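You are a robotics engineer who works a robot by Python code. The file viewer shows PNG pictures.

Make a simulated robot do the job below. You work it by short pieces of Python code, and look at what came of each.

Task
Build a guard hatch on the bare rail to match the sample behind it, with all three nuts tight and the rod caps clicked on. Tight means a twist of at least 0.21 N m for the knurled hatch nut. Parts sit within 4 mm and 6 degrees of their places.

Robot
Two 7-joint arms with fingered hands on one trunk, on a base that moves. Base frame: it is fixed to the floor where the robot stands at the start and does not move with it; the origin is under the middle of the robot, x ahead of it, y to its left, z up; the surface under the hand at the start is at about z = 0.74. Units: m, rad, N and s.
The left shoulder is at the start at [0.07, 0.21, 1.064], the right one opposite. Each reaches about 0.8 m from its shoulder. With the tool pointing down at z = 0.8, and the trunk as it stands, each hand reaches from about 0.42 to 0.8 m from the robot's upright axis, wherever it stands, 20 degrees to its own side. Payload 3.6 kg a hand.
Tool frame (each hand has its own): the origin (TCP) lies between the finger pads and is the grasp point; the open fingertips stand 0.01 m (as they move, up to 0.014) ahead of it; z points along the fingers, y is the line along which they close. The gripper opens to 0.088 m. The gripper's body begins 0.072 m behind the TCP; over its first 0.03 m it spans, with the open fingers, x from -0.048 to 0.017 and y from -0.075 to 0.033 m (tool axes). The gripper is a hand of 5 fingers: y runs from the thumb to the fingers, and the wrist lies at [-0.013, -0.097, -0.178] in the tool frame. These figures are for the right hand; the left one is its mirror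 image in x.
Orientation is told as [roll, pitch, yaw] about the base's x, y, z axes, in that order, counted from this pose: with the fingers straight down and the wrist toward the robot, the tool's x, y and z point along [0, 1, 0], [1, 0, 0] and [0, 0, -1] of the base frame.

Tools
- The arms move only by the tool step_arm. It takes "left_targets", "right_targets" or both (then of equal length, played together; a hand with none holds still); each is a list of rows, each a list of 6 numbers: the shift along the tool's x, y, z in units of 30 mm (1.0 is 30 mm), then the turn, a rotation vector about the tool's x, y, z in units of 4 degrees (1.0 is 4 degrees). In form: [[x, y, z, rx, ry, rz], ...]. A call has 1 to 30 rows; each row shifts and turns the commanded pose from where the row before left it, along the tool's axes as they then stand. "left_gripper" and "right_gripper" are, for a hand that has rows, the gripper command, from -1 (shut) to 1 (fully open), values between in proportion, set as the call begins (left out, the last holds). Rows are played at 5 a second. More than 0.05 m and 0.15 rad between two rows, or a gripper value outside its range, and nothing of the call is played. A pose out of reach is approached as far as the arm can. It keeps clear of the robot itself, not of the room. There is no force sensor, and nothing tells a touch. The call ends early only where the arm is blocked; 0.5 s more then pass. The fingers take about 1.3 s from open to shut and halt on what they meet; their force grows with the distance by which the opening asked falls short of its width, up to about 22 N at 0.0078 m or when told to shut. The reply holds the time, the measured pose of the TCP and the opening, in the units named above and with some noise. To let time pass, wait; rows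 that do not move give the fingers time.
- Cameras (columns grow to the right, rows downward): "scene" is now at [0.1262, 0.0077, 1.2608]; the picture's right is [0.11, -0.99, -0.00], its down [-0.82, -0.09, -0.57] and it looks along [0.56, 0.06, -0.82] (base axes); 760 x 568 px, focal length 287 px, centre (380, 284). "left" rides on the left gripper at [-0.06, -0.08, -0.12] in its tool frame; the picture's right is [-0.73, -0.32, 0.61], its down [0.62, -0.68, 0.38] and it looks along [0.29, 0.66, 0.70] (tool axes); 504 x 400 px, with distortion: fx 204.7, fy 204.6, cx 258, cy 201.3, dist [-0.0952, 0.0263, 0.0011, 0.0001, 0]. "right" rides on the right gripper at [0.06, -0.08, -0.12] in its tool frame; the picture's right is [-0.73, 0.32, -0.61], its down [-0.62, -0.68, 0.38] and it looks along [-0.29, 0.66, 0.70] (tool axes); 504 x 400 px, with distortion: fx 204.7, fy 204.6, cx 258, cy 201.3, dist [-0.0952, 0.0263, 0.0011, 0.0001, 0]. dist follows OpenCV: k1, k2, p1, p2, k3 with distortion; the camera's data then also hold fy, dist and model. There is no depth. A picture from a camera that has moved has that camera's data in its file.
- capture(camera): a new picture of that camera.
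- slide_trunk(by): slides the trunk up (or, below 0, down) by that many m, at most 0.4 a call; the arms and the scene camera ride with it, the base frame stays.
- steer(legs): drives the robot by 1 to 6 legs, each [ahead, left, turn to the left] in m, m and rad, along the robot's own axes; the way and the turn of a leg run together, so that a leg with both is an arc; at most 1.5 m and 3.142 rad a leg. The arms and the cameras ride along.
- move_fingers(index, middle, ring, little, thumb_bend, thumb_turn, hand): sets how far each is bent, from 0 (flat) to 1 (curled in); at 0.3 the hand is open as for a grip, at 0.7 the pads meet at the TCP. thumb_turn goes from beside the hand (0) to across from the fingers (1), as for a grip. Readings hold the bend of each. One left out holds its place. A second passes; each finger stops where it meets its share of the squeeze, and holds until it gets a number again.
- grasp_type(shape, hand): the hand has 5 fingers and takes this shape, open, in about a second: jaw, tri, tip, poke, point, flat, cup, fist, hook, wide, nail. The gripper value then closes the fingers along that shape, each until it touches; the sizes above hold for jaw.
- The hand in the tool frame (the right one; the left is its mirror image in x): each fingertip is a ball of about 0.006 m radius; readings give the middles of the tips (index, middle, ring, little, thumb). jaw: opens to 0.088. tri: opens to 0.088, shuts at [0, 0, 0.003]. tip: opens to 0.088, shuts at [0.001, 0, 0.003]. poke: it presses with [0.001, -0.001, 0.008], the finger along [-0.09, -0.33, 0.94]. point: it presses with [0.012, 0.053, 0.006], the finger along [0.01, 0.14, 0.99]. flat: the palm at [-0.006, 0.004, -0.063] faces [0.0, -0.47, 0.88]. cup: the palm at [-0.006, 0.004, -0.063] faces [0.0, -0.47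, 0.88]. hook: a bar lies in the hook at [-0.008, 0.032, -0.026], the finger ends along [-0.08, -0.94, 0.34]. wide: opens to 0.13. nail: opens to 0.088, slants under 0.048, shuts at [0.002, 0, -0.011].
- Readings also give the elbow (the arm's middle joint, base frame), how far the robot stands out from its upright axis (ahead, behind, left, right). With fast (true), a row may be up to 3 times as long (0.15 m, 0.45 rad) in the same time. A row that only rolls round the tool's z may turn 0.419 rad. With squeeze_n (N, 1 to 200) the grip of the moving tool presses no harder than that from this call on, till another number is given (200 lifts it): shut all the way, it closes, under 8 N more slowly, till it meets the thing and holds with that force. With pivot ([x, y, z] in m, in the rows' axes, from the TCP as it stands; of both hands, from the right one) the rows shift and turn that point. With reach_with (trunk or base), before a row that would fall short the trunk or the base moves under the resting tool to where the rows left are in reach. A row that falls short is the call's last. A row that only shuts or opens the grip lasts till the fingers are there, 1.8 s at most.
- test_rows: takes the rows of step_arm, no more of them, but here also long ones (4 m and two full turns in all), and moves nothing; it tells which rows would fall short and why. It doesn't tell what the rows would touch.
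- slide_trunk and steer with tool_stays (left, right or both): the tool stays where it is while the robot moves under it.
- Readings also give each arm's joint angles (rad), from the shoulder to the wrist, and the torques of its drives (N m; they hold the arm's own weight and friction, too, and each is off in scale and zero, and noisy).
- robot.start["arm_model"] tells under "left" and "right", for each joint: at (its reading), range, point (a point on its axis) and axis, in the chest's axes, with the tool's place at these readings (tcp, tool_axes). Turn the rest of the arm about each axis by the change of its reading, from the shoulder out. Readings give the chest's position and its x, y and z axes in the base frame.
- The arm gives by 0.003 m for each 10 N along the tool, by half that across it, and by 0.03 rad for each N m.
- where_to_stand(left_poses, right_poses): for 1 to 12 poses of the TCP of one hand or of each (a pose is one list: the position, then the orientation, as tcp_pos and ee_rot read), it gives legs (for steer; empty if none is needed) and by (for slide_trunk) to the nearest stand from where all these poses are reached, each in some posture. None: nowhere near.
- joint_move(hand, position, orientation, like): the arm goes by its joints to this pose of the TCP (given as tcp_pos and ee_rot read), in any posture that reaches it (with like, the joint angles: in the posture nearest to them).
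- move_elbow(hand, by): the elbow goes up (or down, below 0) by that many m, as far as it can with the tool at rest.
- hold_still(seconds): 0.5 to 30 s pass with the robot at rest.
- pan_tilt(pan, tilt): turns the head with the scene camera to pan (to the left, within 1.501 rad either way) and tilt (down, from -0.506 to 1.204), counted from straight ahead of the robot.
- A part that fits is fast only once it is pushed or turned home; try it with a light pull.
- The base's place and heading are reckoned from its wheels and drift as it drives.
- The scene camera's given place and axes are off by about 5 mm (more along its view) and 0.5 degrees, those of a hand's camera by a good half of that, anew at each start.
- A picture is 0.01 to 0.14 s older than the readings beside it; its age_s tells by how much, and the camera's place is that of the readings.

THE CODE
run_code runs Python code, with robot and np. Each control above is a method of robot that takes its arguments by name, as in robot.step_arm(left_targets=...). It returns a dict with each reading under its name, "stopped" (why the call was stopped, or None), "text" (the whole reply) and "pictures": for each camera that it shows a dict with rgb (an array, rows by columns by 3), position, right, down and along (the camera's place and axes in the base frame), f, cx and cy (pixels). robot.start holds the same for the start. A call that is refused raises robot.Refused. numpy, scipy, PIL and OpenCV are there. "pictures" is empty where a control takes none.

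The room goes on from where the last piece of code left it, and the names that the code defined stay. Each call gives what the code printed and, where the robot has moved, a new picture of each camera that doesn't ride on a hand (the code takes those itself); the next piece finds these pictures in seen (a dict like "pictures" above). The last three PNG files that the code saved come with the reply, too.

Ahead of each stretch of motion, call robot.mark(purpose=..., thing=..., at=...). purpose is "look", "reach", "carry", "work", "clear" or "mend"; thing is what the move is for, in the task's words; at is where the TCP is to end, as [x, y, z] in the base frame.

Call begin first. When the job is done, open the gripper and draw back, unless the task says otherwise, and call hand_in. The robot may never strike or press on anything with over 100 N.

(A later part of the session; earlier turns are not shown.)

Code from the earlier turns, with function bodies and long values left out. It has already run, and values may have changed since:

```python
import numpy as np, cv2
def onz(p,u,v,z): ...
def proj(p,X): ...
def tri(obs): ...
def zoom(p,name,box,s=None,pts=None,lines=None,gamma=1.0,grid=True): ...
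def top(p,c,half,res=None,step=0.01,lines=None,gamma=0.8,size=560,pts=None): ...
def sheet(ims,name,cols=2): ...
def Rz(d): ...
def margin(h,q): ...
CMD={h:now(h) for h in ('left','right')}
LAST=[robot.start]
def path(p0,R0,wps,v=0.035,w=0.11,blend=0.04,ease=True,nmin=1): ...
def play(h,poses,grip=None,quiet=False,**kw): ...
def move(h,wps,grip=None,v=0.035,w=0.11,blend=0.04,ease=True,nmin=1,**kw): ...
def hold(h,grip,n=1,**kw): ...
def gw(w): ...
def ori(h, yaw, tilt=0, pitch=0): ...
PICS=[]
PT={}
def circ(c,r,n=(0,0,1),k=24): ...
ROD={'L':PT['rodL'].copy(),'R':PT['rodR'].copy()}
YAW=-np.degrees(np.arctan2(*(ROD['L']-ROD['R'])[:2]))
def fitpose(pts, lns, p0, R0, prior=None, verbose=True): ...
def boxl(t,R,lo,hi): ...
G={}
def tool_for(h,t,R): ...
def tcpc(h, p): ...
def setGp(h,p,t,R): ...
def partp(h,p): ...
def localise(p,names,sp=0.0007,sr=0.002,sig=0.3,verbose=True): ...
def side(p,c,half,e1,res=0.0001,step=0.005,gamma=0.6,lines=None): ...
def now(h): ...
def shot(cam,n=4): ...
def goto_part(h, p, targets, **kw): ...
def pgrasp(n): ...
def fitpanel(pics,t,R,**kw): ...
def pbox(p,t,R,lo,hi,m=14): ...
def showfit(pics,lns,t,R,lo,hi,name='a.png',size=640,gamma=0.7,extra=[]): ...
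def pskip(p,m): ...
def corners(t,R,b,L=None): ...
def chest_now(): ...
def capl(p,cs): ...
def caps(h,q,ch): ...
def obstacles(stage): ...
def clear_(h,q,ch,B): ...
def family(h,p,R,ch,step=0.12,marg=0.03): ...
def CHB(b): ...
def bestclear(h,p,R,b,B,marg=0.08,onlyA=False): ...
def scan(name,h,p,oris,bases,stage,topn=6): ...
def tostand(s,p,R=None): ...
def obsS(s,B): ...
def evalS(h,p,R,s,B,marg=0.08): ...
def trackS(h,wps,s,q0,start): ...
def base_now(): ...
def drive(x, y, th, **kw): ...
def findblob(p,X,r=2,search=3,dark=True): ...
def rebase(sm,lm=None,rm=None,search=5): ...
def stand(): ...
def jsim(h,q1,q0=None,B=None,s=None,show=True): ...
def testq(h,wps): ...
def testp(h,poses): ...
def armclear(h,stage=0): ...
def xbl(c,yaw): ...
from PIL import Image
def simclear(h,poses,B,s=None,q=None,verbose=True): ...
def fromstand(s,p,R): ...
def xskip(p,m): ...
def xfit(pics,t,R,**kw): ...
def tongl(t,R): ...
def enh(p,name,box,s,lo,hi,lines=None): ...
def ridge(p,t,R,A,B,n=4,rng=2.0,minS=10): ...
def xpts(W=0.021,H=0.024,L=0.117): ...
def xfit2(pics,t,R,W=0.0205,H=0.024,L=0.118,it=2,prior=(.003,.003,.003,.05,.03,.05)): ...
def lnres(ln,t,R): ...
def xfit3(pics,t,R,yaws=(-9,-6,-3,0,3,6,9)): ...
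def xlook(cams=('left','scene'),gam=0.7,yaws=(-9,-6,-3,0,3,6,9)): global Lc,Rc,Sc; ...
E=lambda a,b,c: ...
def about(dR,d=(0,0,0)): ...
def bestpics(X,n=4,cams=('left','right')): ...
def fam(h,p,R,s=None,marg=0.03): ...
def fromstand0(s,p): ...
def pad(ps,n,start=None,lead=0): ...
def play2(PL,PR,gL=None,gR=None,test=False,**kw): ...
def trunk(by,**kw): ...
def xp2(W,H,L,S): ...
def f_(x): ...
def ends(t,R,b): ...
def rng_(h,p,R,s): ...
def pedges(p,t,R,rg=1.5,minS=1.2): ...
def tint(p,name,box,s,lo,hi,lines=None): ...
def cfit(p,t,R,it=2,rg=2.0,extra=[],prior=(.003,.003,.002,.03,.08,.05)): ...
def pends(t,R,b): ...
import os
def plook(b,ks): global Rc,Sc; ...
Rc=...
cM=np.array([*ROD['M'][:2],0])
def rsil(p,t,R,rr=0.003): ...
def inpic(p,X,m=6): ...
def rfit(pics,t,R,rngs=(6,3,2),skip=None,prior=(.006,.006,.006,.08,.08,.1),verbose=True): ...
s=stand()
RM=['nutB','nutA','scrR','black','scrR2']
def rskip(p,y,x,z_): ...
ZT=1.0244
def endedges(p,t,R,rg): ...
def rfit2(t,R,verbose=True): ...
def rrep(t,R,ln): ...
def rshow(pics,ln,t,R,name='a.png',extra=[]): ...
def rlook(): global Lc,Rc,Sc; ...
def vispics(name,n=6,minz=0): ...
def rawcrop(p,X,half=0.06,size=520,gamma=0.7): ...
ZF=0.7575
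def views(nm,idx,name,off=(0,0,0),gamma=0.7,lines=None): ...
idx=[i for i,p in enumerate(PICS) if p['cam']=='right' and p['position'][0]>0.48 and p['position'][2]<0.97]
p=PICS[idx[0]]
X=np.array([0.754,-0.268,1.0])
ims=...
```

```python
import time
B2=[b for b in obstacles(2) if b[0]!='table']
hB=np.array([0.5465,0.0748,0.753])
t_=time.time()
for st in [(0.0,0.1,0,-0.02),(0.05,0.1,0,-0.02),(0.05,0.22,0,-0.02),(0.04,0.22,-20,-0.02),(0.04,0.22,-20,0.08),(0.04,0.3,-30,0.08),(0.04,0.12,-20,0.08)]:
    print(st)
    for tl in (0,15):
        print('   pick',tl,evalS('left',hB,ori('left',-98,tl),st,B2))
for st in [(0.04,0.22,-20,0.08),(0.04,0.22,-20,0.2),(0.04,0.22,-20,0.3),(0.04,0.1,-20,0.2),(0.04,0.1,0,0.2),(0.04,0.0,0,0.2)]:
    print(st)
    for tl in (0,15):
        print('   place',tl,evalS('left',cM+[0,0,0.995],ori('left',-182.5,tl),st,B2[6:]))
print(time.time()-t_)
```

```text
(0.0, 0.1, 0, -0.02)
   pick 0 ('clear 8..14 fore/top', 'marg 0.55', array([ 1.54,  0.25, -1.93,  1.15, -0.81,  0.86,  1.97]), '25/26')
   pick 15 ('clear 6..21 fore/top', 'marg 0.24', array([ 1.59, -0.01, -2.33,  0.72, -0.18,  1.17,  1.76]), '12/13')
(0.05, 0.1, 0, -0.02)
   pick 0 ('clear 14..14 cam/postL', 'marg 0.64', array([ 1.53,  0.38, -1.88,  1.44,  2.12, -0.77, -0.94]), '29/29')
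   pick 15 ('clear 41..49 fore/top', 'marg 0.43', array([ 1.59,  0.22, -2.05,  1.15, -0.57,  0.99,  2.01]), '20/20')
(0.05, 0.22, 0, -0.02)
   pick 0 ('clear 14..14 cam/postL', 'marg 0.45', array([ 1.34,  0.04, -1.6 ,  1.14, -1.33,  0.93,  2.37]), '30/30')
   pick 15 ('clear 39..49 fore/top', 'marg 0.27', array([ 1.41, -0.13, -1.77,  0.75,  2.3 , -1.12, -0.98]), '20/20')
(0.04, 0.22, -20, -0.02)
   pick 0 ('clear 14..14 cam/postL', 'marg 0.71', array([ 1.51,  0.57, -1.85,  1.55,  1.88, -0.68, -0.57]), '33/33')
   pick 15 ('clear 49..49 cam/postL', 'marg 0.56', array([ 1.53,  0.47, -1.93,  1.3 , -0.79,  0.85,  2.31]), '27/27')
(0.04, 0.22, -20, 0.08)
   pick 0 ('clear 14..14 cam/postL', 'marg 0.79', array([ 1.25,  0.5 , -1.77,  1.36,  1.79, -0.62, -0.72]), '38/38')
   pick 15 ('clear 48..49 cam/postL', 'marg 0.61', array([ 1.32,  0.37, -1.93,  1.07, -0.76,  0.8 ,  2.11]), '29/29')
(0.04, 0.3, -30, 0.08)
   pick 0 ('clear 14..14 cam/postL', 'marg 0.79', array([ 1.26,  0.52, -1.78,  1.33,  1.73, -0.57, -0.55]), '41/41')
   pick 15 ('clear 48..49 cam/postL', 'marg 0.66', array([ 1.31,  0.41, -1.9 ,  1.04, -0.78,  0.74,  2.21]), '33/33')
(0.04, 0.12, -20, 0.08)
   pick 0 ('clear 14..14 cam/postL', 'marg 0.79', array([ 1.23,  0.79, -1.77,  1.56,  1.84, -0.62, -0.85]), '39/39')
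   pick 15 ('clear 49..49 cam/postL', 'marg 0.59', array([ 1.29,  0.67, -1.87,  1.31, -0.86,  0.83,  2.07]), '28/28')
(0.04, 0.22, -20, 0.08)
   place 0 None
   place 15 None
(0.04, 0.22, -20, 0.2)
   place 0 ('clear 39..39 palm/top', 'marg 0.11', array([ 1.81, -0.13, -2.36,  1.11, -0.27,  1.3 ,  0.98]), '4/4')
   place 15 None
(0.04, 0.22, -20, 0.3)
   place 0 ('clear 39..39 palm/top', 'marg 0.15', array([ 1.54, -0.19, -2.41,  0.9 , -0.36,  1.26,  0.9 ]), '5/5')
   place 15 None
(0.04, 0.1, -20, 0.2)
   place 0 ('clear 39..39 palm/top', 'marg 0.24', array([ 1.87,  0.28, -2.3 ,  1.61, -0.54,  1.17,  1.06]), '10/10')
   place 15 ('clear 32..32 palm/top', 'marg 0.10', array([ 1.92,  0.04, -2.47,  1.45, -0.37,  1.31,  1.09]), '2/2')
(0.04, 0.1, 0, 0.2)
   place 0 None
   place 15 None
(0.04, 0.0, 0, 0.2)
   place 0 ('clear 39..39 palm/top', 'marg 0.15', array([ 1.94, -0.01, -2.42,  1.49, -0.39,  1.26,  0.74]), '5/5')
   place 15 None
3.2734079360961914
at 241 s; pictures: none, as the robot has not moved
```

```python
for st in [(0.0,0.1,0,-0.02),(0.05,0.0,0,-0.02),(0.05,-0.1,0,-0.02),(0.04,-0.05,20,-0.02),(0.04,-0.15,20,-0.02),(0.04,-0.15,35,-0.02),(0.04,0.05,20,0.08),(0.04,-0.05,20,0.08),(0.05,0.1,0,0.08)]:
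    print(st)
    for tl in (0,15,30):
        print('   pick',tl,evalS('right',hB,ori('right',82,tl),st,B2))
```

```text
(0.0, 0.1, 0, -0.02)
   pick 0 ('clear -52..-15 elbow/postR', 'marg 0.69', array([ 1.52,  0.47, -1.86,  1.39,  2.04, -0.72, -0.78]), '0/32')
   pick 15 ('clear -52..-29 elbow/postR', 'marg 0.49', array([ 1.57,  0.33, -2.04,  1.1 , -0.58,  0.93,  2.12]), '0/23')
   pick 30 ('clear -52..-48 elbow/top', 'marg 0.13', array([ 1.54,  0.11, -2.33,  0.66, -0.09,  1.28,  1.97]), '0/8')
(0.05, 0.0, 0, -0.02)
   pick 0 ('clear -43..-2 fore/postR', 'marg 0.70', array([ 1.49,  0.3 , -1.82,  1.49,  1.72, -0.67, -0.35]), '0/37')
   pick 15 ('clear -33..5 elbow/postR', 'marg 0.61', array([ 1.5 ,  0.22, -1.87,  1.25,  2.24, -0.8 , -0.66]), '0/29')
   pick 30 ('clear -27..-17 elbow/postR', 'marg 0.40', array([ 1.54,  0.07, -2.11,  0.94, -0.33,  1.01,  2.22]), '0/20')
(0.05, -0.1, 0, -0.02)
   pick 0 ('clear -43..-2 fore/postR', 'marg 0.41', array([ 1.32,  0.01, -1.58,  1.21,  1.51, -0.84, -0.3 ]), '0/36')
   pick 15 ('clear -39..-5 elbow/postR', 'marg 0.33', array([ 1.31, -0.08, -1.55,  0.92, -1.25,  0.98,  2.6 ]), '0/30')
   pick 30 ('clear -50..-46 elbow/postR', 'marg 0.10', array([ 1.29, -0.3 , -1.53,  0.37, -0.95,  1.26,  2.35]), '0/16')
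(0.04, -0.05, 20, -0.02)
   pick 0 ('clear -16..-2 elbow/postR', 'marg 0.72', array([ 1.51,  0.67, -1.84,  1.72,  1.48, -0.62, -0.01]), '0/18')
   pick 15 ('clear 5..32 elbow/postR', 'marg 0.70', array([ 1.46,  0.64, -1.8 ,  1.53,  1.98, -0.71, -0.37]), '30/32')
   pick 30 ('clear 15..35 elbow/postR', 'marg 0.55', array([ 1.54,  0.54, -2.01,  1.29, -0.54,  0.81,  2.42]), '26/26')
(0.04, -0.15, 20, -0.02)
   pick 0 ('clear -17..-2 elbow/postR', 'marg 0.73', array([ 1.5 ,  0.35, -1.83,  1.44,  1.52, -0.63,  0.03]), '0/21')
   pick 15 ('clear 4..32 elbow/postR', 'marg 0.71', array([ 1.49,  0.31, -1.86,  1.23,  2.1 , -0.68, -0.36]), '31/33')
   pick 30 ('clear 7..37 elbow/postR', 'marg 0.53', array([ 1.48,  0.22, -1.97,  0.96, -0.51,  0.86,  2.47]), '26/27')
(0.04, -0.15, 35, -0.02)
   pick 0 ('clear -2..-2 cam/postM', 'marg 0.75', array([ 1.49,  0.76, -1.82,  1.73,  1.29, -0.65,  0.27]), '0/15')
   pick 15 ('clear 29..32 elbow/postR', 'marg 0.76', array([ 1.44,  0.76, -1.77,  1.56,  1.82, -0.65, -0.12]), '18/18')
   pick 30 ('clear 32..62 upper/rack', 'marg 0.61', array([ 1.36,  0.72, -1.71,  1.35,  2.25, -0.78, -0.41]), '14/14')
(0.04, 0.05, 20, 0.08)
   pick 0 ('clear -52..-2 elbow/postR', 'marg 0.81', array([ 1.09,  0.9 , -1.62,  1.71,  1.42, -0.58, -0.34]), '0/39')
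   pick 15 ('clear -52..32 elbow/postR', 'marg 0.74', array([ 1.25,  0.82, -1.82,  1.49,  2.09, -0.63, -0.74]), '15/36')
   pick 30 ('clear -39..33 elbow/postR', 'marg 0.57', array([ 1.29,  0.7 , -1.95,  1.23, -0.57,  0.85,  2.14]), '8/28')
(0.04, -0.05, 20, 0.08)
   pick 0 ('clear -52..-2 elbow/postR', 'marg 0.81', array([ 1.15,  0.61, -1.65,  1.54,  1.31, -0.61, -0.14]), '0/27')
   pick 15 ('clear -39..32 elbow/postR', 'marg 0.75', array([ 1.26,  0.55, -1.81,  1.32,  2.03, -0.61, -0.58]), '25/37')
   pick 30 ('clear -29..32 elbow/postR', 'marg 0.58', array([ 1.27,  0.44, -1.9 ,  1.03, -0.6 ,  0.83,  2.26]), '15/30')
(0.05, 0.1, 0, 0.08)
   pick 0 ('clear -51..-2 elbow/postR', 'marg 0.79', array([ 1.24,  0.52, -1.77,  1.46,  1.72, -0.62, -0.67]), '0/38')
   pick 15 ('clear -52..19 elbow/postR', 'marg 0.62', array([ 1.33,  0.39, -1.94,  1.2 , -0.82,  0.77,  2.15]), '2/29')
   pick 30 ('clear -52..-9 elbow/top', 'marg 0.35', array([ 1.35,  0.2 , -2.19,  0.82, -0.29,  1.06,  1.94]), '0/18')
at 241 s; pictures: none, as the robot has not moved
```

```python
cL=np.array([*ROD['L'][:2],0]); cR=np.array([*ROD['R'][:2],0])
def mg(h,p,R,st,B=None,br='B'):
    a,b=tostand(st,p,R); ch=CHB((0,0,st[3])); F=[q for q in family(h,a,b,ch) if (q[1]<=1.57)==(br=='B')]
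    if not F: return '--'
    q=max(F,key=lambda q:margin(h,q)); o='%.2f'%margin(h,q)
    if B is not None: o+='/%d'%(clear_(h,q,ch,obsS(st,B))[0]*1000)
    return o
tasks=[('hingeP',[0.743,0.156,0.752],ori('left',-86.5),B2),('hingeL',cL+[0,0.01,1.0],ori('left',-2.5),None),('hingeLhi',cL+[0,0.01,1.05],ori('left',-2.5),None),
('hdlP',hB,ori('left',-98,10),B2),('hdlM',cM+[-.015,0,0.995],ori('left',-182.5,10),None),('hdlMhi',cM+[-.015,0,1.05],ori('left',-182.5,10),None),
('nutA',[0.664,-0.001,0.751],ori('left',-70),B2),('nutC',[0.318,-0.08,0.751],ori('left',-60),B2),('cap1',[0.698,0.233,0.75],ori('left',-45),B2),('cap2',[0.713,0.384,0.75],ori('left',-25),B2)]
print([t_[0] for t_ in tasks])
for st in [(0.04,0.12,-30,0.05),(0.04,0.12,-30,0.15),(0.04,0.12,-30,0.22),(0.03,0.2,-35,0.05),(0.03,0.2,-35,0.15),(0.03,0.2,-35,0.22),(0.03,0.2,-45,0.1),(0.03,0.2,-45,0.2),(0.03,0.28,-45,0.15)]:
    print(st,[mg('left',np.array(p_),R_,st,B_) for n_,p_,R_,B_ in tasks])
```

```text
['hingeP', 'hingeL', 'hingeLhi', 'hdlP', 'hdlM', 'hdlMhi', 'nutA', 'nutC', 'cap1', 'cap2']
(0.04, 0.12, -30, 0.05) ['0.51/84', '--', '--', '0.69/37', '0.03', '--', '0.86/42', '0.25/-23', '0.95/121', '1.06/149']
(0.04, 0.12, -30, 0.15) ['--', '--', '--', '0.76/37', '0.18', '0.10', '0.97/42', '0.33/53', '1.11/121', '1.07/149']
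(0.04, 0.12, -30, 0.22) ['--', '--', '--', '0.77/37', '0.22', '0.19', '0.56/-16', '0.52/53', '0.88/121', '0.69/149']
(0.03, 0.2, -35, 0.05) ['0.56/100', '--', '--', '0.74/37', '--', '--', '0.83/42', '0.32/-11', '0.92/121', '0.99/149']
(0.03, 0.2, -35, 0.15) ['--', '--', '--', '0.79/37', '0.13', '0.05', '0.79/42', '0.37/-19', '1.07/121', '1.20/149']
(0.03, 0.2, -35, 0.22) ['--', '--', '--', '0.78/37', '0.18', '0.14', '--', '0.48/53', '0.91/121', '0.88/149']
(0.03, 0.2, -45, 0.1) ['0.65/100', '--', '--', '0.81/37', '0.10', '0.03', '0.93/42', '0.25/-14', '0.99/121', '0.64/149']
(0.03, 0.2, -45, 0.2) ['--', '--', '--', '0.89/37', '0.21', '0.17', '0.79/42', '0.43/53', '1.14/121', '1.05/149']
(0.03, 0.28, -45, 0.15) ['--', '--', '--', '0.82/37', '0.09', '0.03', '0.71/42', '0.41/-7', '1.07/121', '1.12/149']
at 241 s; pictures: none, as the robot has not moved
```

```python
for st in [stand(),(0.04,0.12,0,-0.02),(0.04,0.12,-10,-0.02),(0.04,0.12,-15,-0.02),(0.04,0.1,-10,0.04),(0.0,0.1,-15,-0.02),(0.0,0.1,-10,-0.06)]:
    print(np.round(st,2))
    for tl,pt_ in ((0,0),(-10,0),(-20,0)):
        print('   tilt',tl,[mg('left',np.array([0.743,0.156,0.752]),ori('left',-86.5,tl,pt_),st,B2),mg('left',cL+[0,0.01,1.0],ori('left',-2.5,tl,pt_),st),mg('left',cL+[0,0.01,1.05],ori('left',-2.5,tl,pt_),st)])
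st=(0.04,0.12,-30,0.2)
for nm,c in (('L',cL),('M',cM),('R',cR)):
    print(nm,[(y_,mg('left',c+[0,0,1.01],ori('left',y_),st)) for y_ in range(20,-240,-20)])
st=stand()
for nm,c in (('L',cL),('M',cM)):
    print(nm,[(y_,mg('left',c+[0,0,1.01],ori('left',y_),st)) for y_ in range(60,-200,-20)])
```

```text
[ 0.    0.1  -0.22 -0.02]
   tilt 0 ['--', '0.31', '0.29']
   tilt -10 ['--', '0.31', '0.23']
   tilt -20 ['--', '0.27', '0.20']
[ 0.04  0.12  0.   -0.02]
   tilt 0 ['--', '0.22', '0.25']
   tilt -10 ['--', '0.27', '0.22']
   tilt -20 ['0.41/70', '0.24', '0.15']
[  0.04   0.12 -10.    -0.02]
   tilt 0 ['--', '0.09', '0.15']
   tilt -10 ['0.51/80', '0.14', '0.12']
   tilt -20 ['0.74/120', '0.16', '0.08']
[  0.04   0.12 -15.    -0.02]
   tilt 0 ['0.19/29', '0.03', '0.07']
   tilt -10 ['0.58/99', '0.08', '0.05']
   tilt -20 ['0.76/125', '0.11', '0.04']
[  0.04   0.1  -10.     0.04]
   tilt 0 ['--', '--', '0.05']
   tilt -10 ['0.22/25', '--', '0.09']
   tilt -20 ['0.76/101', '0.07', '0.14']
[  0.     0.1  -15.    -0.02]
   tilt 0 ['--', '0.12', '0.11']
   tilt -10 ['--', '0.15', '0.06']
   tilt -20 ['0.66/82', '0.13', '0.07']
[  0.     0.1  -10.    -0.06]
   tilt 0 ['--', '0.19', '0.12']
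   tilt -10 ['--', '0.15', '0.08']
   tilt -20 ['0.54/70', '0.13', '0.06']
L [(20, '--'), (0, '--'), (-20, '--'), (-40, '--'), (-60, '--'), (-80, '--'), (-100, '0.13'), (-120, '0.24'), (-140, '0.32'), (-160, '0.22'), (-180, '0.14'), (-200, '0.06'), (-220, '0.04')]
M [(20, '0.16'), (0, '0.15'), (-20, '0.08'), (-40, '0.05'), (-60, '0.08'), (-80, '0.16'), (-100, '0.27'), (-120, '0.40'), (-140, '0.54'), (-160, '0.40'), (-180, '0.27'), (-200, '0.16'), (-220, '0.08')]
R [(20, '0.13'), (0, '0.23'), (-20, '0.31'), (-40, '0.35'), (-60, '0.50'), (-80, '0.59'), (-100, '0.69'), (-120, '0.70'), (-140, '0.56'), (-160, '0.37'), (-180, '0.16'), (-200, '--'), (-220, '--')]
L [(60, '0.13'), (40, '0.19'), (20, '0.26'), (0, '0.32'), (-20, '0.34'), (-40, '0.38'), (-60, '0.48'), (-80, '0.49'), (-100, '0.38'), (-120, '0.17'), (-140, '--'), (-160, '--'), (-180, '--')]
M [(60, '--'), (40, '0.10'), (20, '0.22'), (0, '0.35'), (-20, '0.46'), (-40, '0.55'), (-60, '0.64'), (-80, '0.58'), (-100, '0.53'), (-120, '0.30'), (-140, '--'), (-160, '--'), (-180, '--')]
at 241 s; pictures: none, as the robot has not moved
```

```python
S5=(0.04,0.12,-5.0,s[3]); s=stand()
yH=3.5; hH=np.array([0.7330,0.1555,0.7575])
RgH=ori('left',yH-90,-18); gH=hH+Rz(yH)@[0.014,-0.003,-0.004]
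p0,R0=CMD['left']; pu=p0+[0,0,0.002]
mid=(np.array([0.56,0.20,1.05]),ori('left',-45,-10))
poses=[(pu,R0),(pu,R0),(pu,R0)]+path(pu,R0,[(pu+[0,0,0.09],R0),fromstand(s,*tostand(S5,*mid))],v=0.04,blend=0.025)
q=simclear('left',poses,B2); tp=testp('left',poses); print(len(poses),tp)
q2=simclear('left',path(*mid,[(gH+[0,0,0.09],RgH),(gH,RgH)],v=0.04),B2,s=S5,q=q)
if 'every row' in tp:
    robot.mark(purpose='reach',thing='black hinge',at=[float(a) for a in gH])
    r=play('left',poses,gw(0.066))
    LAST[0]=robot.grasp_type(shape='tri',hand='left')
    drive(*S5[:3])
    pics=rebase(['nutC','red','nutB'],None,['nutB','nutA','scrR'],search=5)
```

```text
[(0, 0.35, -9, 'palm/rodM'), (0, 0.35, -9, 'palm/rodM'), (0, 0.36, -9, 'palm/rodM'), (0, 0.33, 9, 'palm/rodM'), (0, 0.27, 46, 'palm/rodM'), (0, 0.25, 75, 'palm/rodM'), (0, 0.31, 85, 'palm/rodM'), (0, 0.35, 99, 'palm/rodM'), (0, 0.38, 91, 'palm/rodL'), (0, 0.4, 84, 'palm/rodL'), (0, 0.41, 86, 'palm/rodL'), (0, 0.4, 94, 'palm/rodL'), (0, 0.4, 99, 'palm/rodL')] 
 q [ 2.38  0.76 -1.99  1.87  1.79 -1.02  0.33]
13 every row is in reach
[(0, 0.44, 106, 'cam/rodL'), (0, 0.51, 83, 'cam/rodL'), (0, 0.57, 73, 'cam/rodL'), (0, 0.61, 70, 'cam/top'), (0, 0.62, 79, 'cam/top'), (0, 0.61, 104, 'cam/top'), (0, 0.56, 134, 'cam/top'), (0, 0.5, 119, 'elbow/top'), (0, 0.53, 105, 'upper/top'), (0, 0.55, 97, 'upper/top'), (0, 0.56, 92, 'upper/top')] 
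 q [ 1.39  0.26 -1.62  0.63  2.1  -0.86 -1.41]
left t=243.9 stop: None p [0.5088 0.227  1.0504] err mm [-7.   2.8  0.4] rot err deg [ 0.07 -0.13 -0.06] w 0.0689 bend [0.4, 0.4, 0.4, 0.4, 0.38, 0.98]
    q [2.37, 0.782, -1.96, 1.887, 1.775, -1.04, 0.344] tau [10.86, -2.71, 5.78, -3.89, -0.09, 0.37, 0.06] elbow [0.2462, 0.5099, 1.2031] chest z 1.0409
t 246.1 stop None base [ 0.0362  0.1201 -4.4586] stands out [0.566, 0.267, 0.479, 0.568]
left [0.5624 0.2012 1.0472] [ 10.06   0.16 -44.75]
right [ 0.4189 -0.3606  1.0677] [ 8.12  0.2  -4.92]
odo corr [ 0.3 -1.6] -0.06 [('nutC', 0.1), ('red', 0.1), ('nutB', 0.0), ('nutB', 0.5), ('nutA', 0.4), ('scrR', 0.2)]
base [ 0.0366  0.119  -4.5164]
at 246 s; pictures: scene, c.png
```

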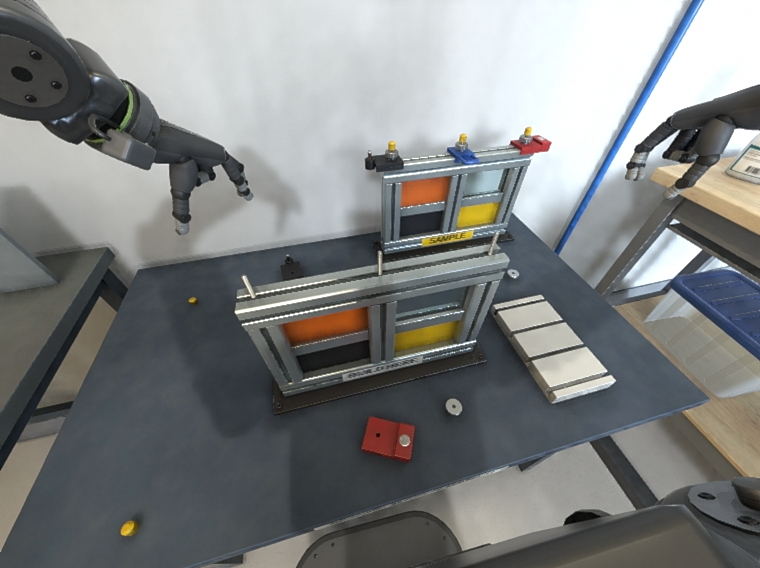

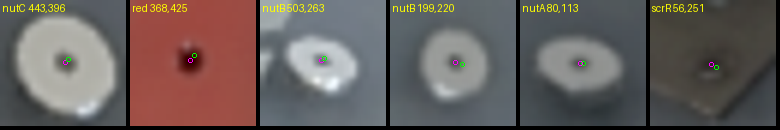

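```python
eL=np.array([-0.005,0.002,-0.001])
poses=path(*CMD['left'],[(gH-eL+[0,0,0.09],RgH),(gH-eL+[0,0,0.008],RgH)],v=0.035)
tp=testp('left',poses); print(len(poses),tp)
if 'every row' in tp:
    play('left',poses,gw(0.066)); armclear('left',2)
    Lc=localise(shot('left',6),['black','nutA']); print(tcpc('left',Lc)[0]-gH)
    def hingel(t,R): return boxl(t,R,(-.02,-.024,-.016),(.04,.024,0))+[t+circ(np.zeros(3),0.00375)@R.T]
    zoom(Lc,'a.png',(150,100,420,340),4,gamma=0.55,lines=hingel(hH,Rz(yH)))
```

```text
12 every row is in reach
left t=249.1 stop: None p [0.7419 0.1519 0.7645] err mm [-10.3   0.5   2. ] rot err deg [-0.21  0.04 -0.04] w 0.0661 bend [0.4, 0.4, 0.95, 0.96, 0.4, 0.99]
    q [1.408, 0.298, -1.616, 0.707, 2.066, -0.853, -1.356] tau [16.82, 0.95, 3.86, -0.5, 0.3, 0.34, 0.14] elbow [0.4274, 0.3632, 0.9925] chest z 1.0427
left arm clearance 70 mm palm/table
loc left 1 [ 1.3 -0.1  0.4] [-0.04 -0.04  0.1 ] res [0.2]
[-0.0038 -0.0015  0.0115]
at 249 s; pictures: scene, a.png
```

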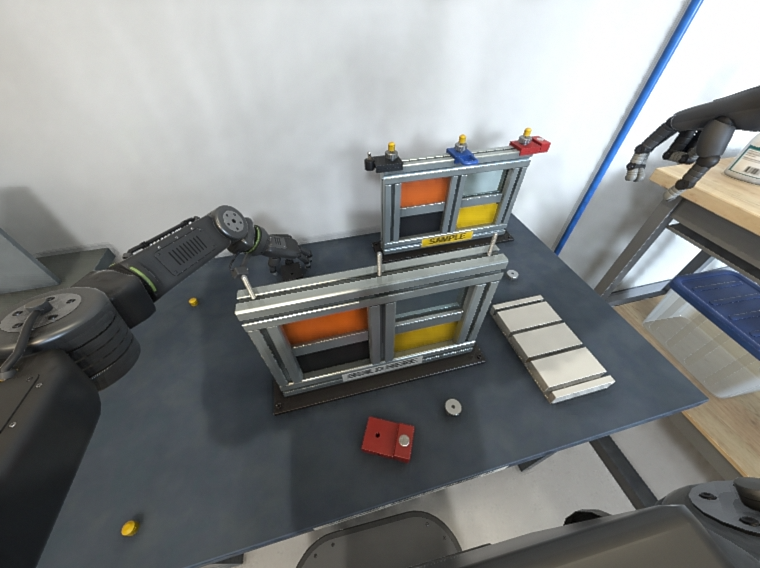

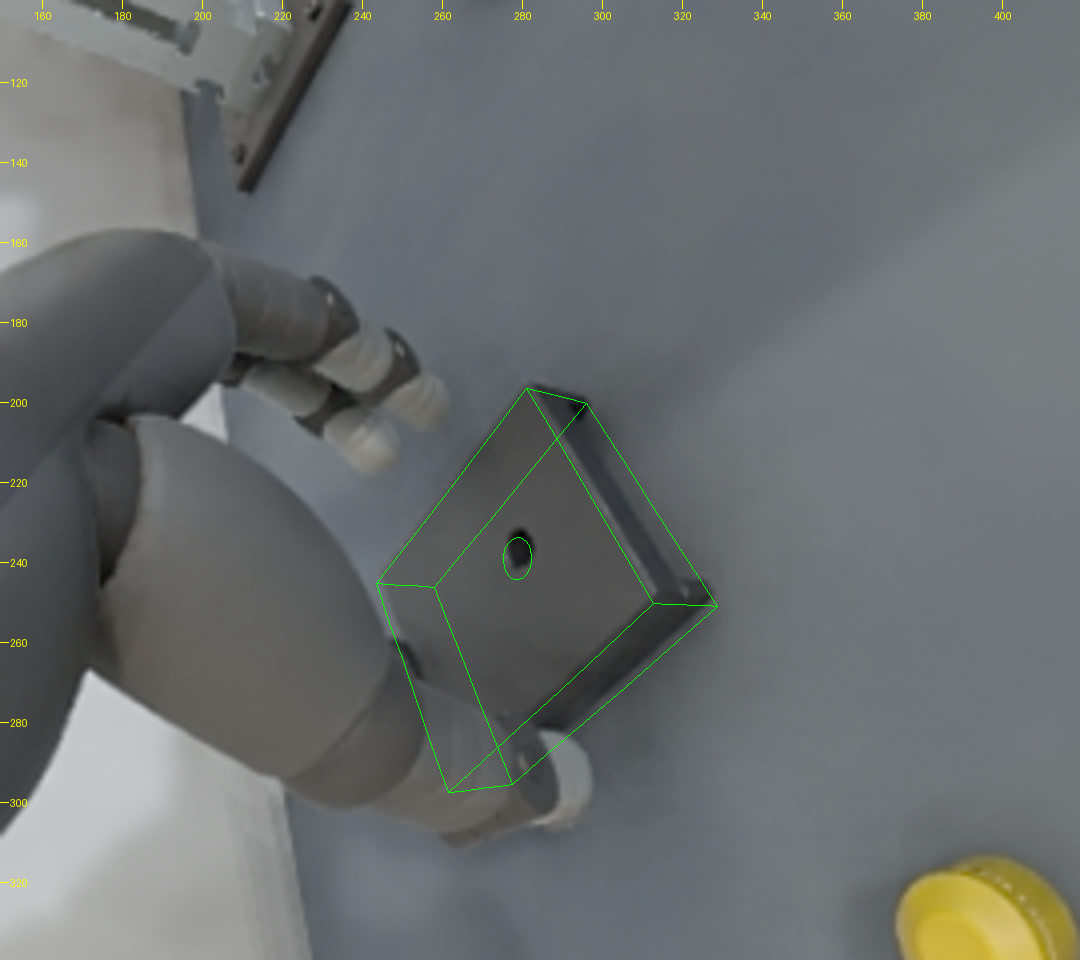

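```python
pt,Rt=tcpc('left',Lc); p0,R0=CMD['left']
move('left',[(p0+gH-pt+[-0.0007,-0.0007,0],R0)],v=0.006)
LcH=shot('left',6); print(now('left')[0]-gH)
r=hold('left',-1,squeeze_n=11); print(r['left_fingertips'])
Lc=shot('left',6)
zoom(LcH,'a.png',(210,160,350,320),7,gamma=0.55); zoom(Lc,'b.png',(210,160,350,320),7,gamma=0.55)
```

```text
left t=250.2 stop: None p [0.7479 0.1542 0.7549] err mm [-7.3  2.   3.9] rot err deg [-0.16 -0.11  0.04] w 0.0661 bend [0.4, 0.4, 0.95, 0.96, 0.4, 0.99]
    q [1.382, 0.264, -1.593, 0.625, 2.077, -0.866, -1.412] tau [16.79, 0.16, 4.19, -0.67, 0.4, 0.18, 0.04] elbow [0.4272, 0.3552, 0.985] chest z 1.0427
[0.0008 0.0008 0.0014]
left t=251.6 stop: None p [0.7481 0.1542 0.7549] err mm [-7.2  2.1  4. ] rot err deg [-0.15 -0.13  0.06] w 0.0436 bend [0.5, 0.5, 0.97, 0.98, 0.5, 1.0]
    q [1.382, 0.264, -1.593, 0.625, 2.077, -0.866, -1.412] tau [16.64, 0.07, 3.82, -0.76, 0.39, 0.24, 0.08] elbow [0.4272, 0.3552, 0.985] chest z 1.0426
[[-0.0068, 0.0284, 0.0027], [0.0073, 0.0283, 0.0021], [0.0204, -0.0061, -0.0486], [0.0301, -0.0073, -0.0535], [0.0002, -0.0292, 0.0029]]
at 252 s; pictures: scene, a.png, b.png
```

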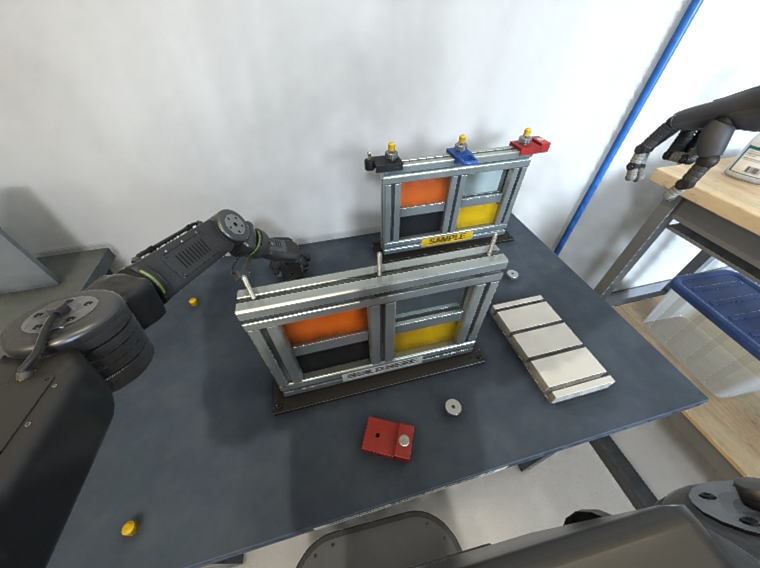

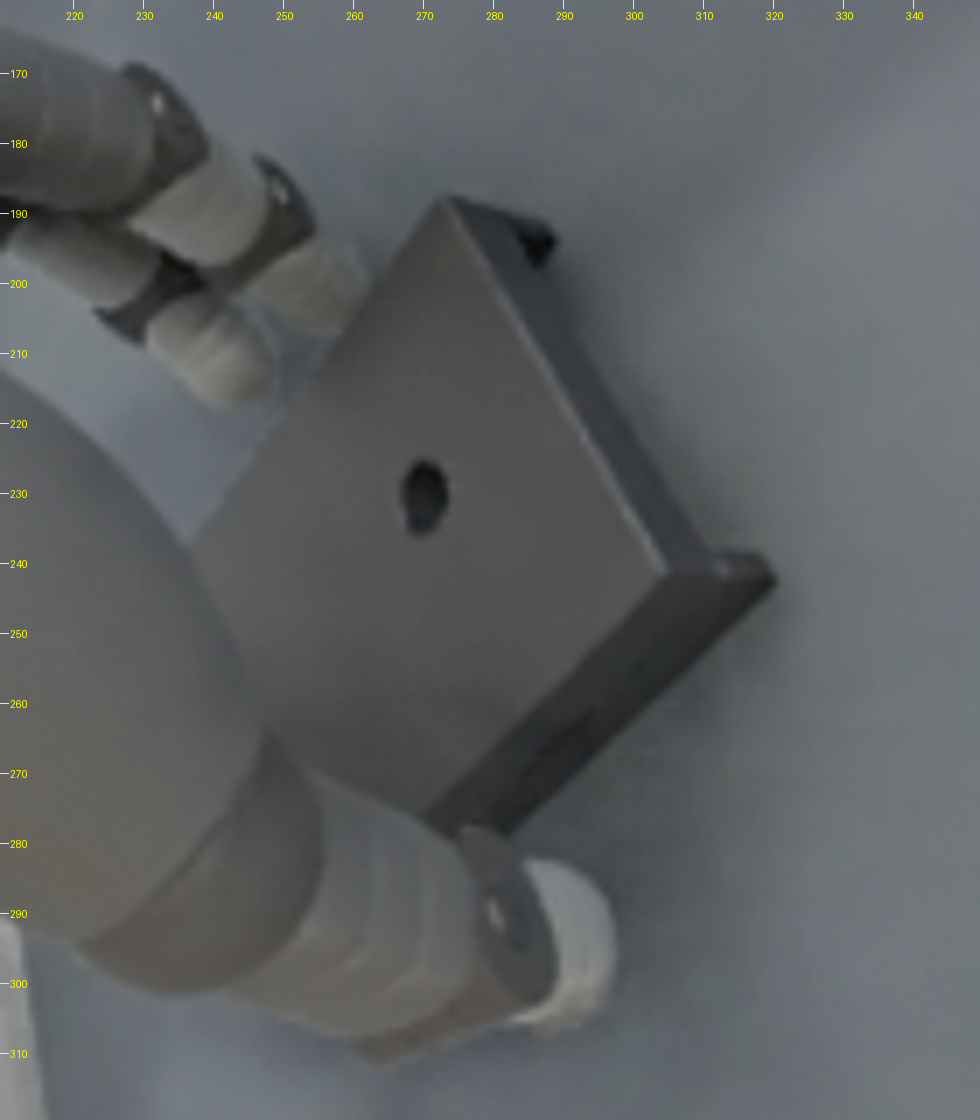

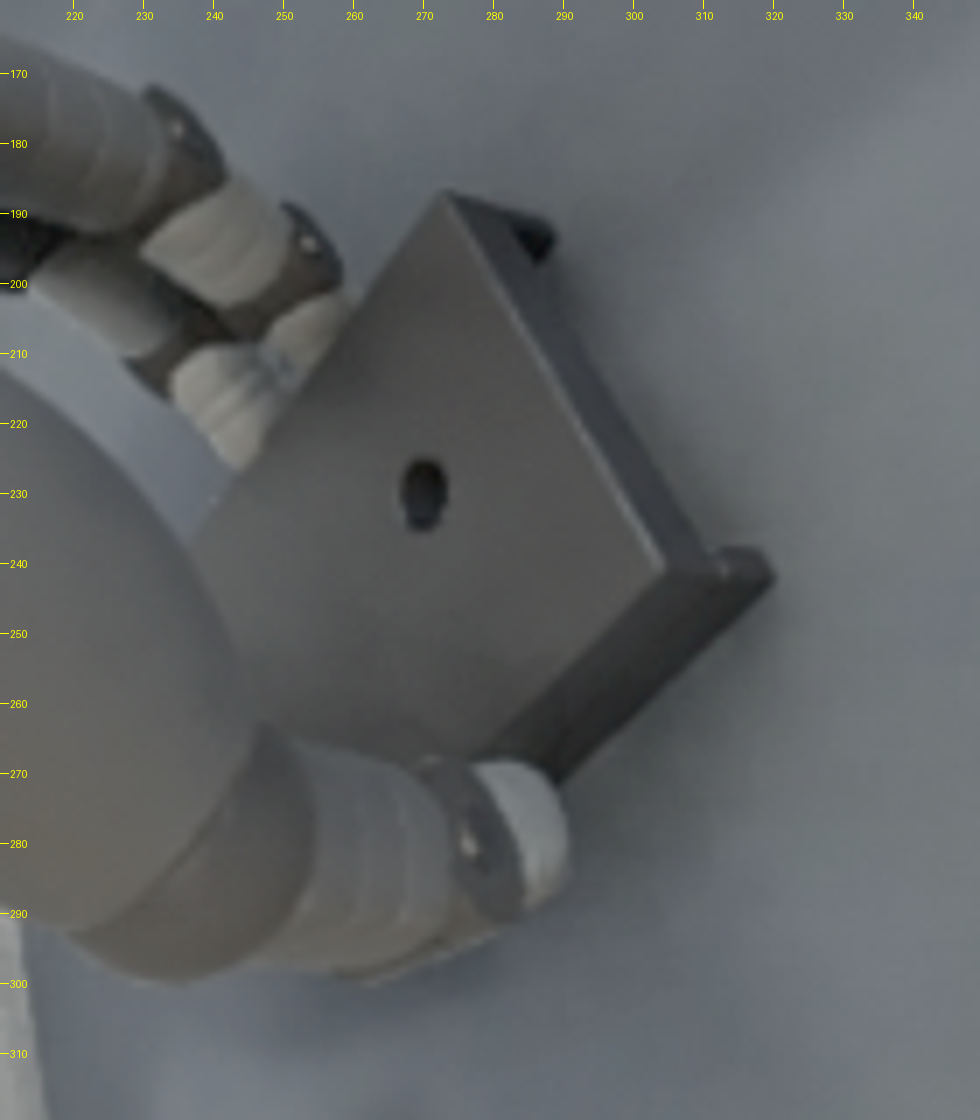

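```python
pts=dict(hole=(269.8,230.2),a=(273,186.7),b=(304.8,241.3))
X={k:onz(Lc,*v,0.7575) for k,v in pts.items()}; print(X)
u_=X['b']-X['a']; print('width',np.linalg.norm(u_),'yaw',np.degrees(np.arctan2(-u_[0],u_[1])),'end',(X['hole']-(X['a']+X['b'])/2))
print(onz(Lc,289,193.3,0.7415),onz(Lc,320.3,241.5,0.7415))
P=[(Lc,(0,0,0),pts['hole']),(Lc,(-.02,-.024,0),pts['a']),(Lc,(-.02,.024,0),pts['b']),(Lc,(-.02,-.024,-.016),(289,193.3)),(Lc,(-.02,.024,-.016),(320.3,241.5))]
t,R=fitpose(P,[],hH,Rz(yH),prior=(.005,.005,.0005,.005,.005,.1))
setGp('left',Lc,t,R); print(G['left'])
RHf=Rz(YAW+90)
robot.mark(purpose='carry',thing='black hinge',at=[0.443,0.188,0.995])
tg=[(t+[0,0,0.08],R),(np.array([0.60,0.20,1.0]),Rz(45)),(cL+[0.04,0.005,1.055],RHf),(cL+[0,0,1.055],RHf),(cL+[0,0,ZT+0.008+0.006],RHf)]
eL=np.array([-0.0065,0.002,-0.001])
wp=[tool_for('left',*a) for a in tg]
poses=path(*CMD['left'],[(a-eL,b) for a,b in wp],v=0.035,blend=0.04)
q=simclear('left',poses,B2); tp=testp('left',poses); print(len(poses),tp)
if 'every row' in tp:
    play('left',poses); print(LAST[0]['left_fingertips'])
    SM=['nutC','red','nutB','scrR']; LM=['nutA','blue','red','scrL','nutC']
    Lc=localise(shot('left',6),LM); Sc=localise(shot('scene',8),SM)
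    t,R=partp('left',Lc); rodl=[np.linspace([*ROD['L'][:2],0.99],[*ROD['L'][:2],ZT],4)]
    zoom(Lc,'a.png',(210,160,380,330),6,gamma=0.6,lines=hingel(t,R)+rodl)
    q_=proj(Sc,t)[0]; zoom(Sc,'b.png',(q_[0]-60,q_[1]-50,q_[0]+50,q_[1]+60),9,gamma=0.6,lines=hingel(t,R)+rodl)
```

```text
{'hole': array([0.7333, 0.1543, 0.7575]), 'a': array([0.7146, 0.1298, 0.7575]), 'b': array([0.7116, 0.1779, 0.7575])}
width 0.048150170869391766 yaw 3.5143153446563664 end [0.0202 0.0004 0.    ]
[0.7156 0.1312 0.7415] [0.7125 0.1765 0.7415]
pose [0.7338 0.1542 0.7569] rpy [ 0.02 -0.22  3.3 ] sd [0.4 0.5 0.5] [0.27 0.31 0.47] 
 res [ 0.2  0.4 -0.2  0.1 -0.9 -0.5 -0.2 -2.   1.   0.8  0.1 -0.1 -0.5  0.1 -0.3 -0. ]
(array([-0.0129, -0.0008, -0.0063]), array([[ 0.9516,  0.0053,  0.3074],
       [ 0.0045, -1.    ,  0.0032],
       [ 0.3074, -0.0016, -0.9516]]))
[(0, 0.38, 62, 'upper/top'), (0, 0.46, 81, 'upper/top'), (0, 0.46, 105, 'upper/top'), (0, 0.55, 129, 'fore/top'), (0, 0.62, 109, 'cam/top'), (0, 0.65, 84, 'cam/top'), (0, 0.63, 67, 'cam/top'), (0, 0.57, 63, 'cam/top'), (0, 0.5, 63, 'cam/rodL'), (0, 0.41, 64, 'cam/rodL'), (0, 0.34, 67, 'cam/rodL'), (0, 0.27, 73, 'cam/rodL'), (0, 0.22, 84, 'cam/rodL'), (0, 0.18, 86, 'palm/rodL'), (0, 0.16, 83, 'palm/rodL'), (0, 0.14, 80, 'palm/rodL'), (0, 0.13, 74, 'palm/rodL'), (0, 0.14, 66, 'palm/rodL'), (0, 0.15, 54, 'palm/rodL')] 
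 q [ 2.77  0.37 -2.18  2.16  1.82 -1.26  1.4 ]
19 every row is in reach
left t=256.0 stop: None p [0.4394 0.1897 1.0397] err mm [-9.5  4.   2.3] rot err deg [-0.05 -0.49 -0.01] w 0.043 bend [0.51, 0.51, 1.0, 1.0, 0.51, 1.0]
    q [2.765, 0.426, -2.122, 2.201, 1.81, -1.333, 1.426] tau [7.18, 0.53, 3.24, -4.47, -0.39, -0.19, 0.04] elbow [0.2509, 0.4188, 1.3054] chest z 1.0409
[[-0.008, 0.0269, 0.003], [0.0069, 0.0276, 0.0021], [0.0212, -0.0053, -0.0547], [0.0313, -0.0046, -0.0586], [0.0003, -0.0298, 0.0017]]
loc left 2 [-0.4  0.1 -0. ] [-0.    0.05  0.13] res [0.2 0.2]
loc scene 4 [0.2 0.1 0.1] [ 0.01 -0.06  0.06] res [0.3 0.  0.2 1.3]
part [0.4373 0.1758 1.0416] [-0.44  0.03 87.63]
at 256 s; pictures: scene, a.png, b.png
```

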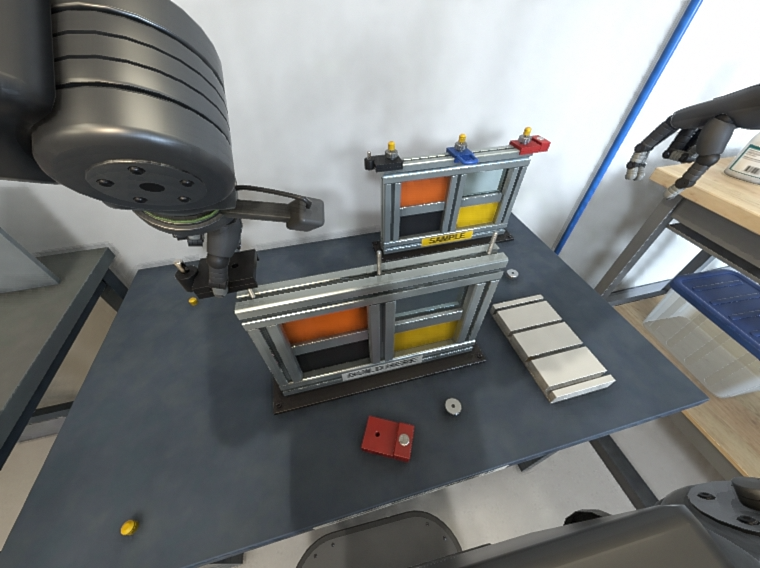

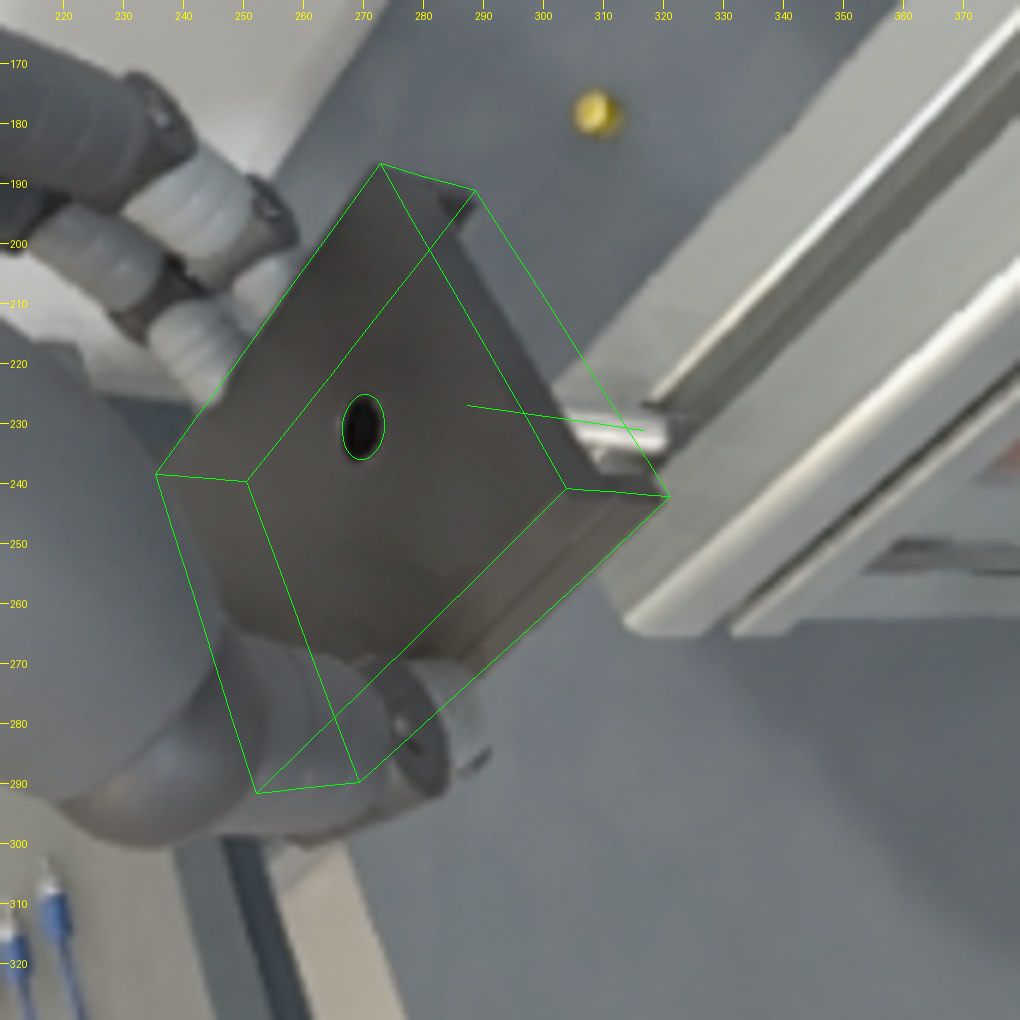

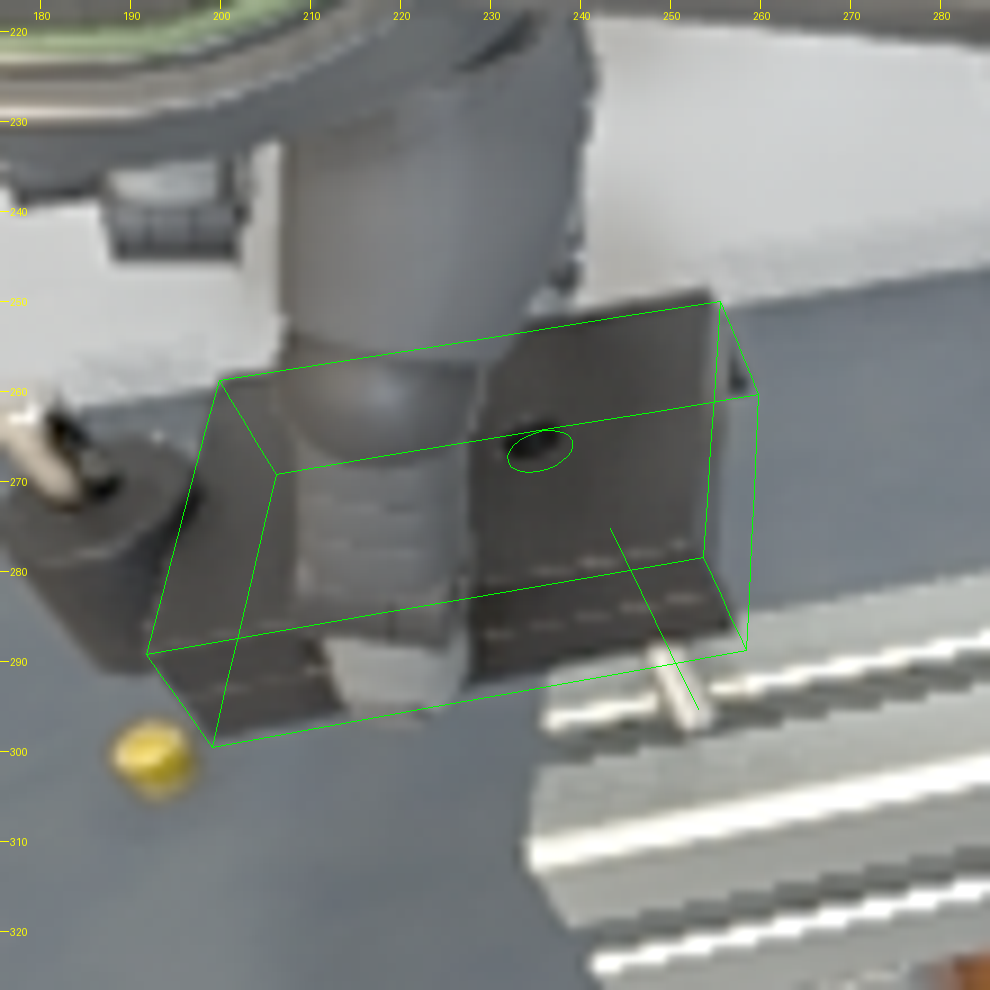

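```python
def rodview(p,k,z0=0.992,z1=ZT,half=0.012):
    c=np.array([*ROD[k][:2],(z0+z1)/2]); d=c-p['position']; e=np.cross(d,[0,0,1.]); e/=np.linalg.norm(e)
    return side(p,c,(half,(z1-z0)/2+0.008),e,res=0.0001,step=0.005,gamma=0.9,lines=[[c+e*a+[0,0,-0.03],c+e*a+[0,0,0.03]] for a in (-0.003,0.003)]),e
ims=[]
for p in (Lc,Sc):
    im,e_=rodview(p,'L'); ims.append(im); print(p['cam'],'e',e_)
for k in 'MR': ims.append(rodview(Sc,k)[0])
sheet(ims,'a.png',4)
hS=findblob(Sc,t,search=3,dark=True); hL=findblob(Lc,t,search=3,dark=True); print(hS,hL)
print(tri([(Sc,*hS),(Lc,*hL)]), ROD['L'])
```

```text
left e [ 0.6635 -0.7482  0.    ]
scene e [ 0.2913 -0.9566  0.    ]
(np.float64(234.00508191036718), np.float64(265.6991785533542)) (np.float64(320.0040553391029), np.float64(280.64693170622115))
(array([0.3825, 0.151 , 1.0766]), array([0.0119, 0.0119])) [0.441  0.1735 1.0242]
at 256 s; pictures: a.png
```

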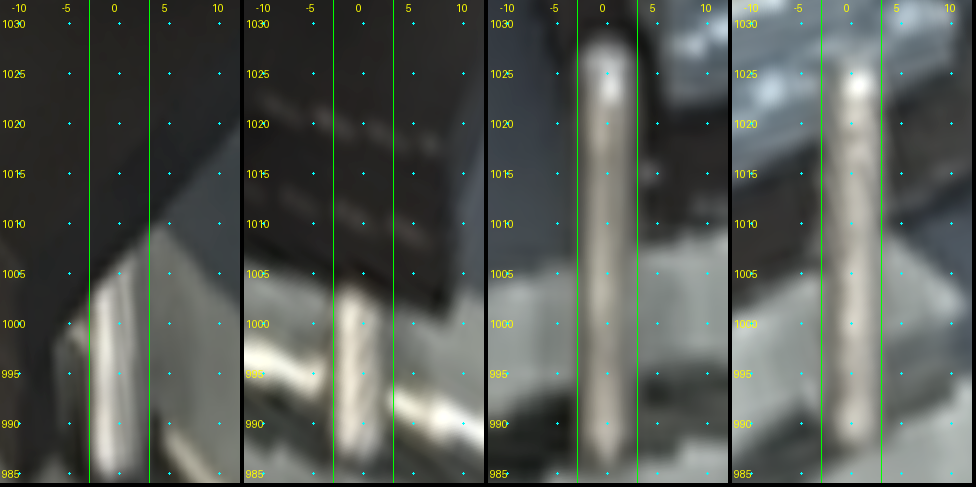

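```python
def darkc(p,uv,r=4):
    g=p['rgb'].astype(float).mean(2); u,v=uv
    for it in range(3):
        U,V=np.meshgrid(np.arange(int(u)-r-2,int(u)+r+4),np.arange(int(v)-r-2,int(v)+r+4)); d=np.hypot(U-u,V-v); a=g[V,U]
        bg=np.median(a[(d>r)&(d<r+2)]); lo=a[d<=r].min(); w=np.clip((bg-a)/(bg-lo+1e-6)-0.15,0,0.5)*(d<=r+0.5)
        u,v=(w*U).sum()/w.sum(),(w*V).sum()/w.sum()
    return u,v
hS=darkc(Sc,(234.7,265.4),4); hL=darkc(Lc,(269.8,230.5),6); print(hS,hL)
Xh,rs_=tri([(Sc,*hS),(Lc,*hL)]); print(Xh,rs_,t)
setGp('left',Lc,Xh,R)
rL=np.array([0.4408,0.1741,0])
goto_part('left',Lc,[(rL+[0,0,ZT+0.008+0.002],RHf)],v=0.004,nmin=2)
def hlook(hand,uvh,rod,rh=6):
    global Lc,Sc,Rc
    Hc=localise(shot(hand,6),LM if hand=='left' else RM); Sc=localise(shot('scene',8),SM,verbose=False)
    if hand=='left': Lc=Hc
    else: Rc=Hc
    t,R=partp(hand,Hc); print(LAST[0][hand+'_fingertips'])
    hS=darkc(Sc,proj(Sc,t)[0],4); hH_=darkc(Hc,proj(Hc,t)[0],rh); Xh,rs_=tri([(Sc,*hS),(Hc,*hH_)])
    print('hole',Xh,'res',np.round(rs_*1000,1),'off rod',np.round((Xh-rod-[0,0,ZT])*1000,1),np.round(hS,1),np.round(hH_,1))
    return t,R,Xh
t,R,Xh=hlook('left',None,rL)
zoom(Lc,'a.png',(210,160,380,330),6,gamma=0.6,lines=hingel(Xh,R)+rodl)
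sheet([rodview(p,'L')[0] for p in (Lc,Sc)],'b.png',2)
```

```text
(np.float64(234.59983103862714), np.float64(265.51281329044383)) (np.float64(269.70787381148847), np.float64(230.932546816349))
[0.4372 0.1759 1.0427] [0.0007 0.0007] [0.4373 0.1758 1.0416]
left t=257.0 stop: None p [0.4437 0.1867 1.0319] err mm [-8.9  2.8  2.8] rot err deg [ 0.11 -0.2   0.11] w 0.0433 bend [0.51, 0.51, 1.0, 1.0, 0.52, 0.99]
    q [2.74, 0.412, -2.129, 2.192, 1.798, -1.323, 1.433] tau [7.33, -0.09, 3.17, -4.8, -0.5, -0.15, 0.1] elbow [0.2592, 0.4174, 1.3031] chest z 1.0409
loc left 2 [-0.2  0.5  0.3] [0.07 0.   0.11] res [0.2 0.2]
part [0.4418 0.1734 1.0354] [ 0.24 -0.21 87.62]
[[-0.007, 0.0271, 0.0027], [0.008, 0.0271, 0.0029], [0.0206, -0.0042, -0.0551], [0.0313, -0.0046, -0.0586], [-0.0008, -0.0298, 0.0016]]
hole [0.4422 0.1736 1.0347] res [0.4 0.4] off rod [ 1.4 -0.5 10.3] [239.7 267.5] [269.6 230.6]
at 257 s; pictures: scene, a.png, b.png
```

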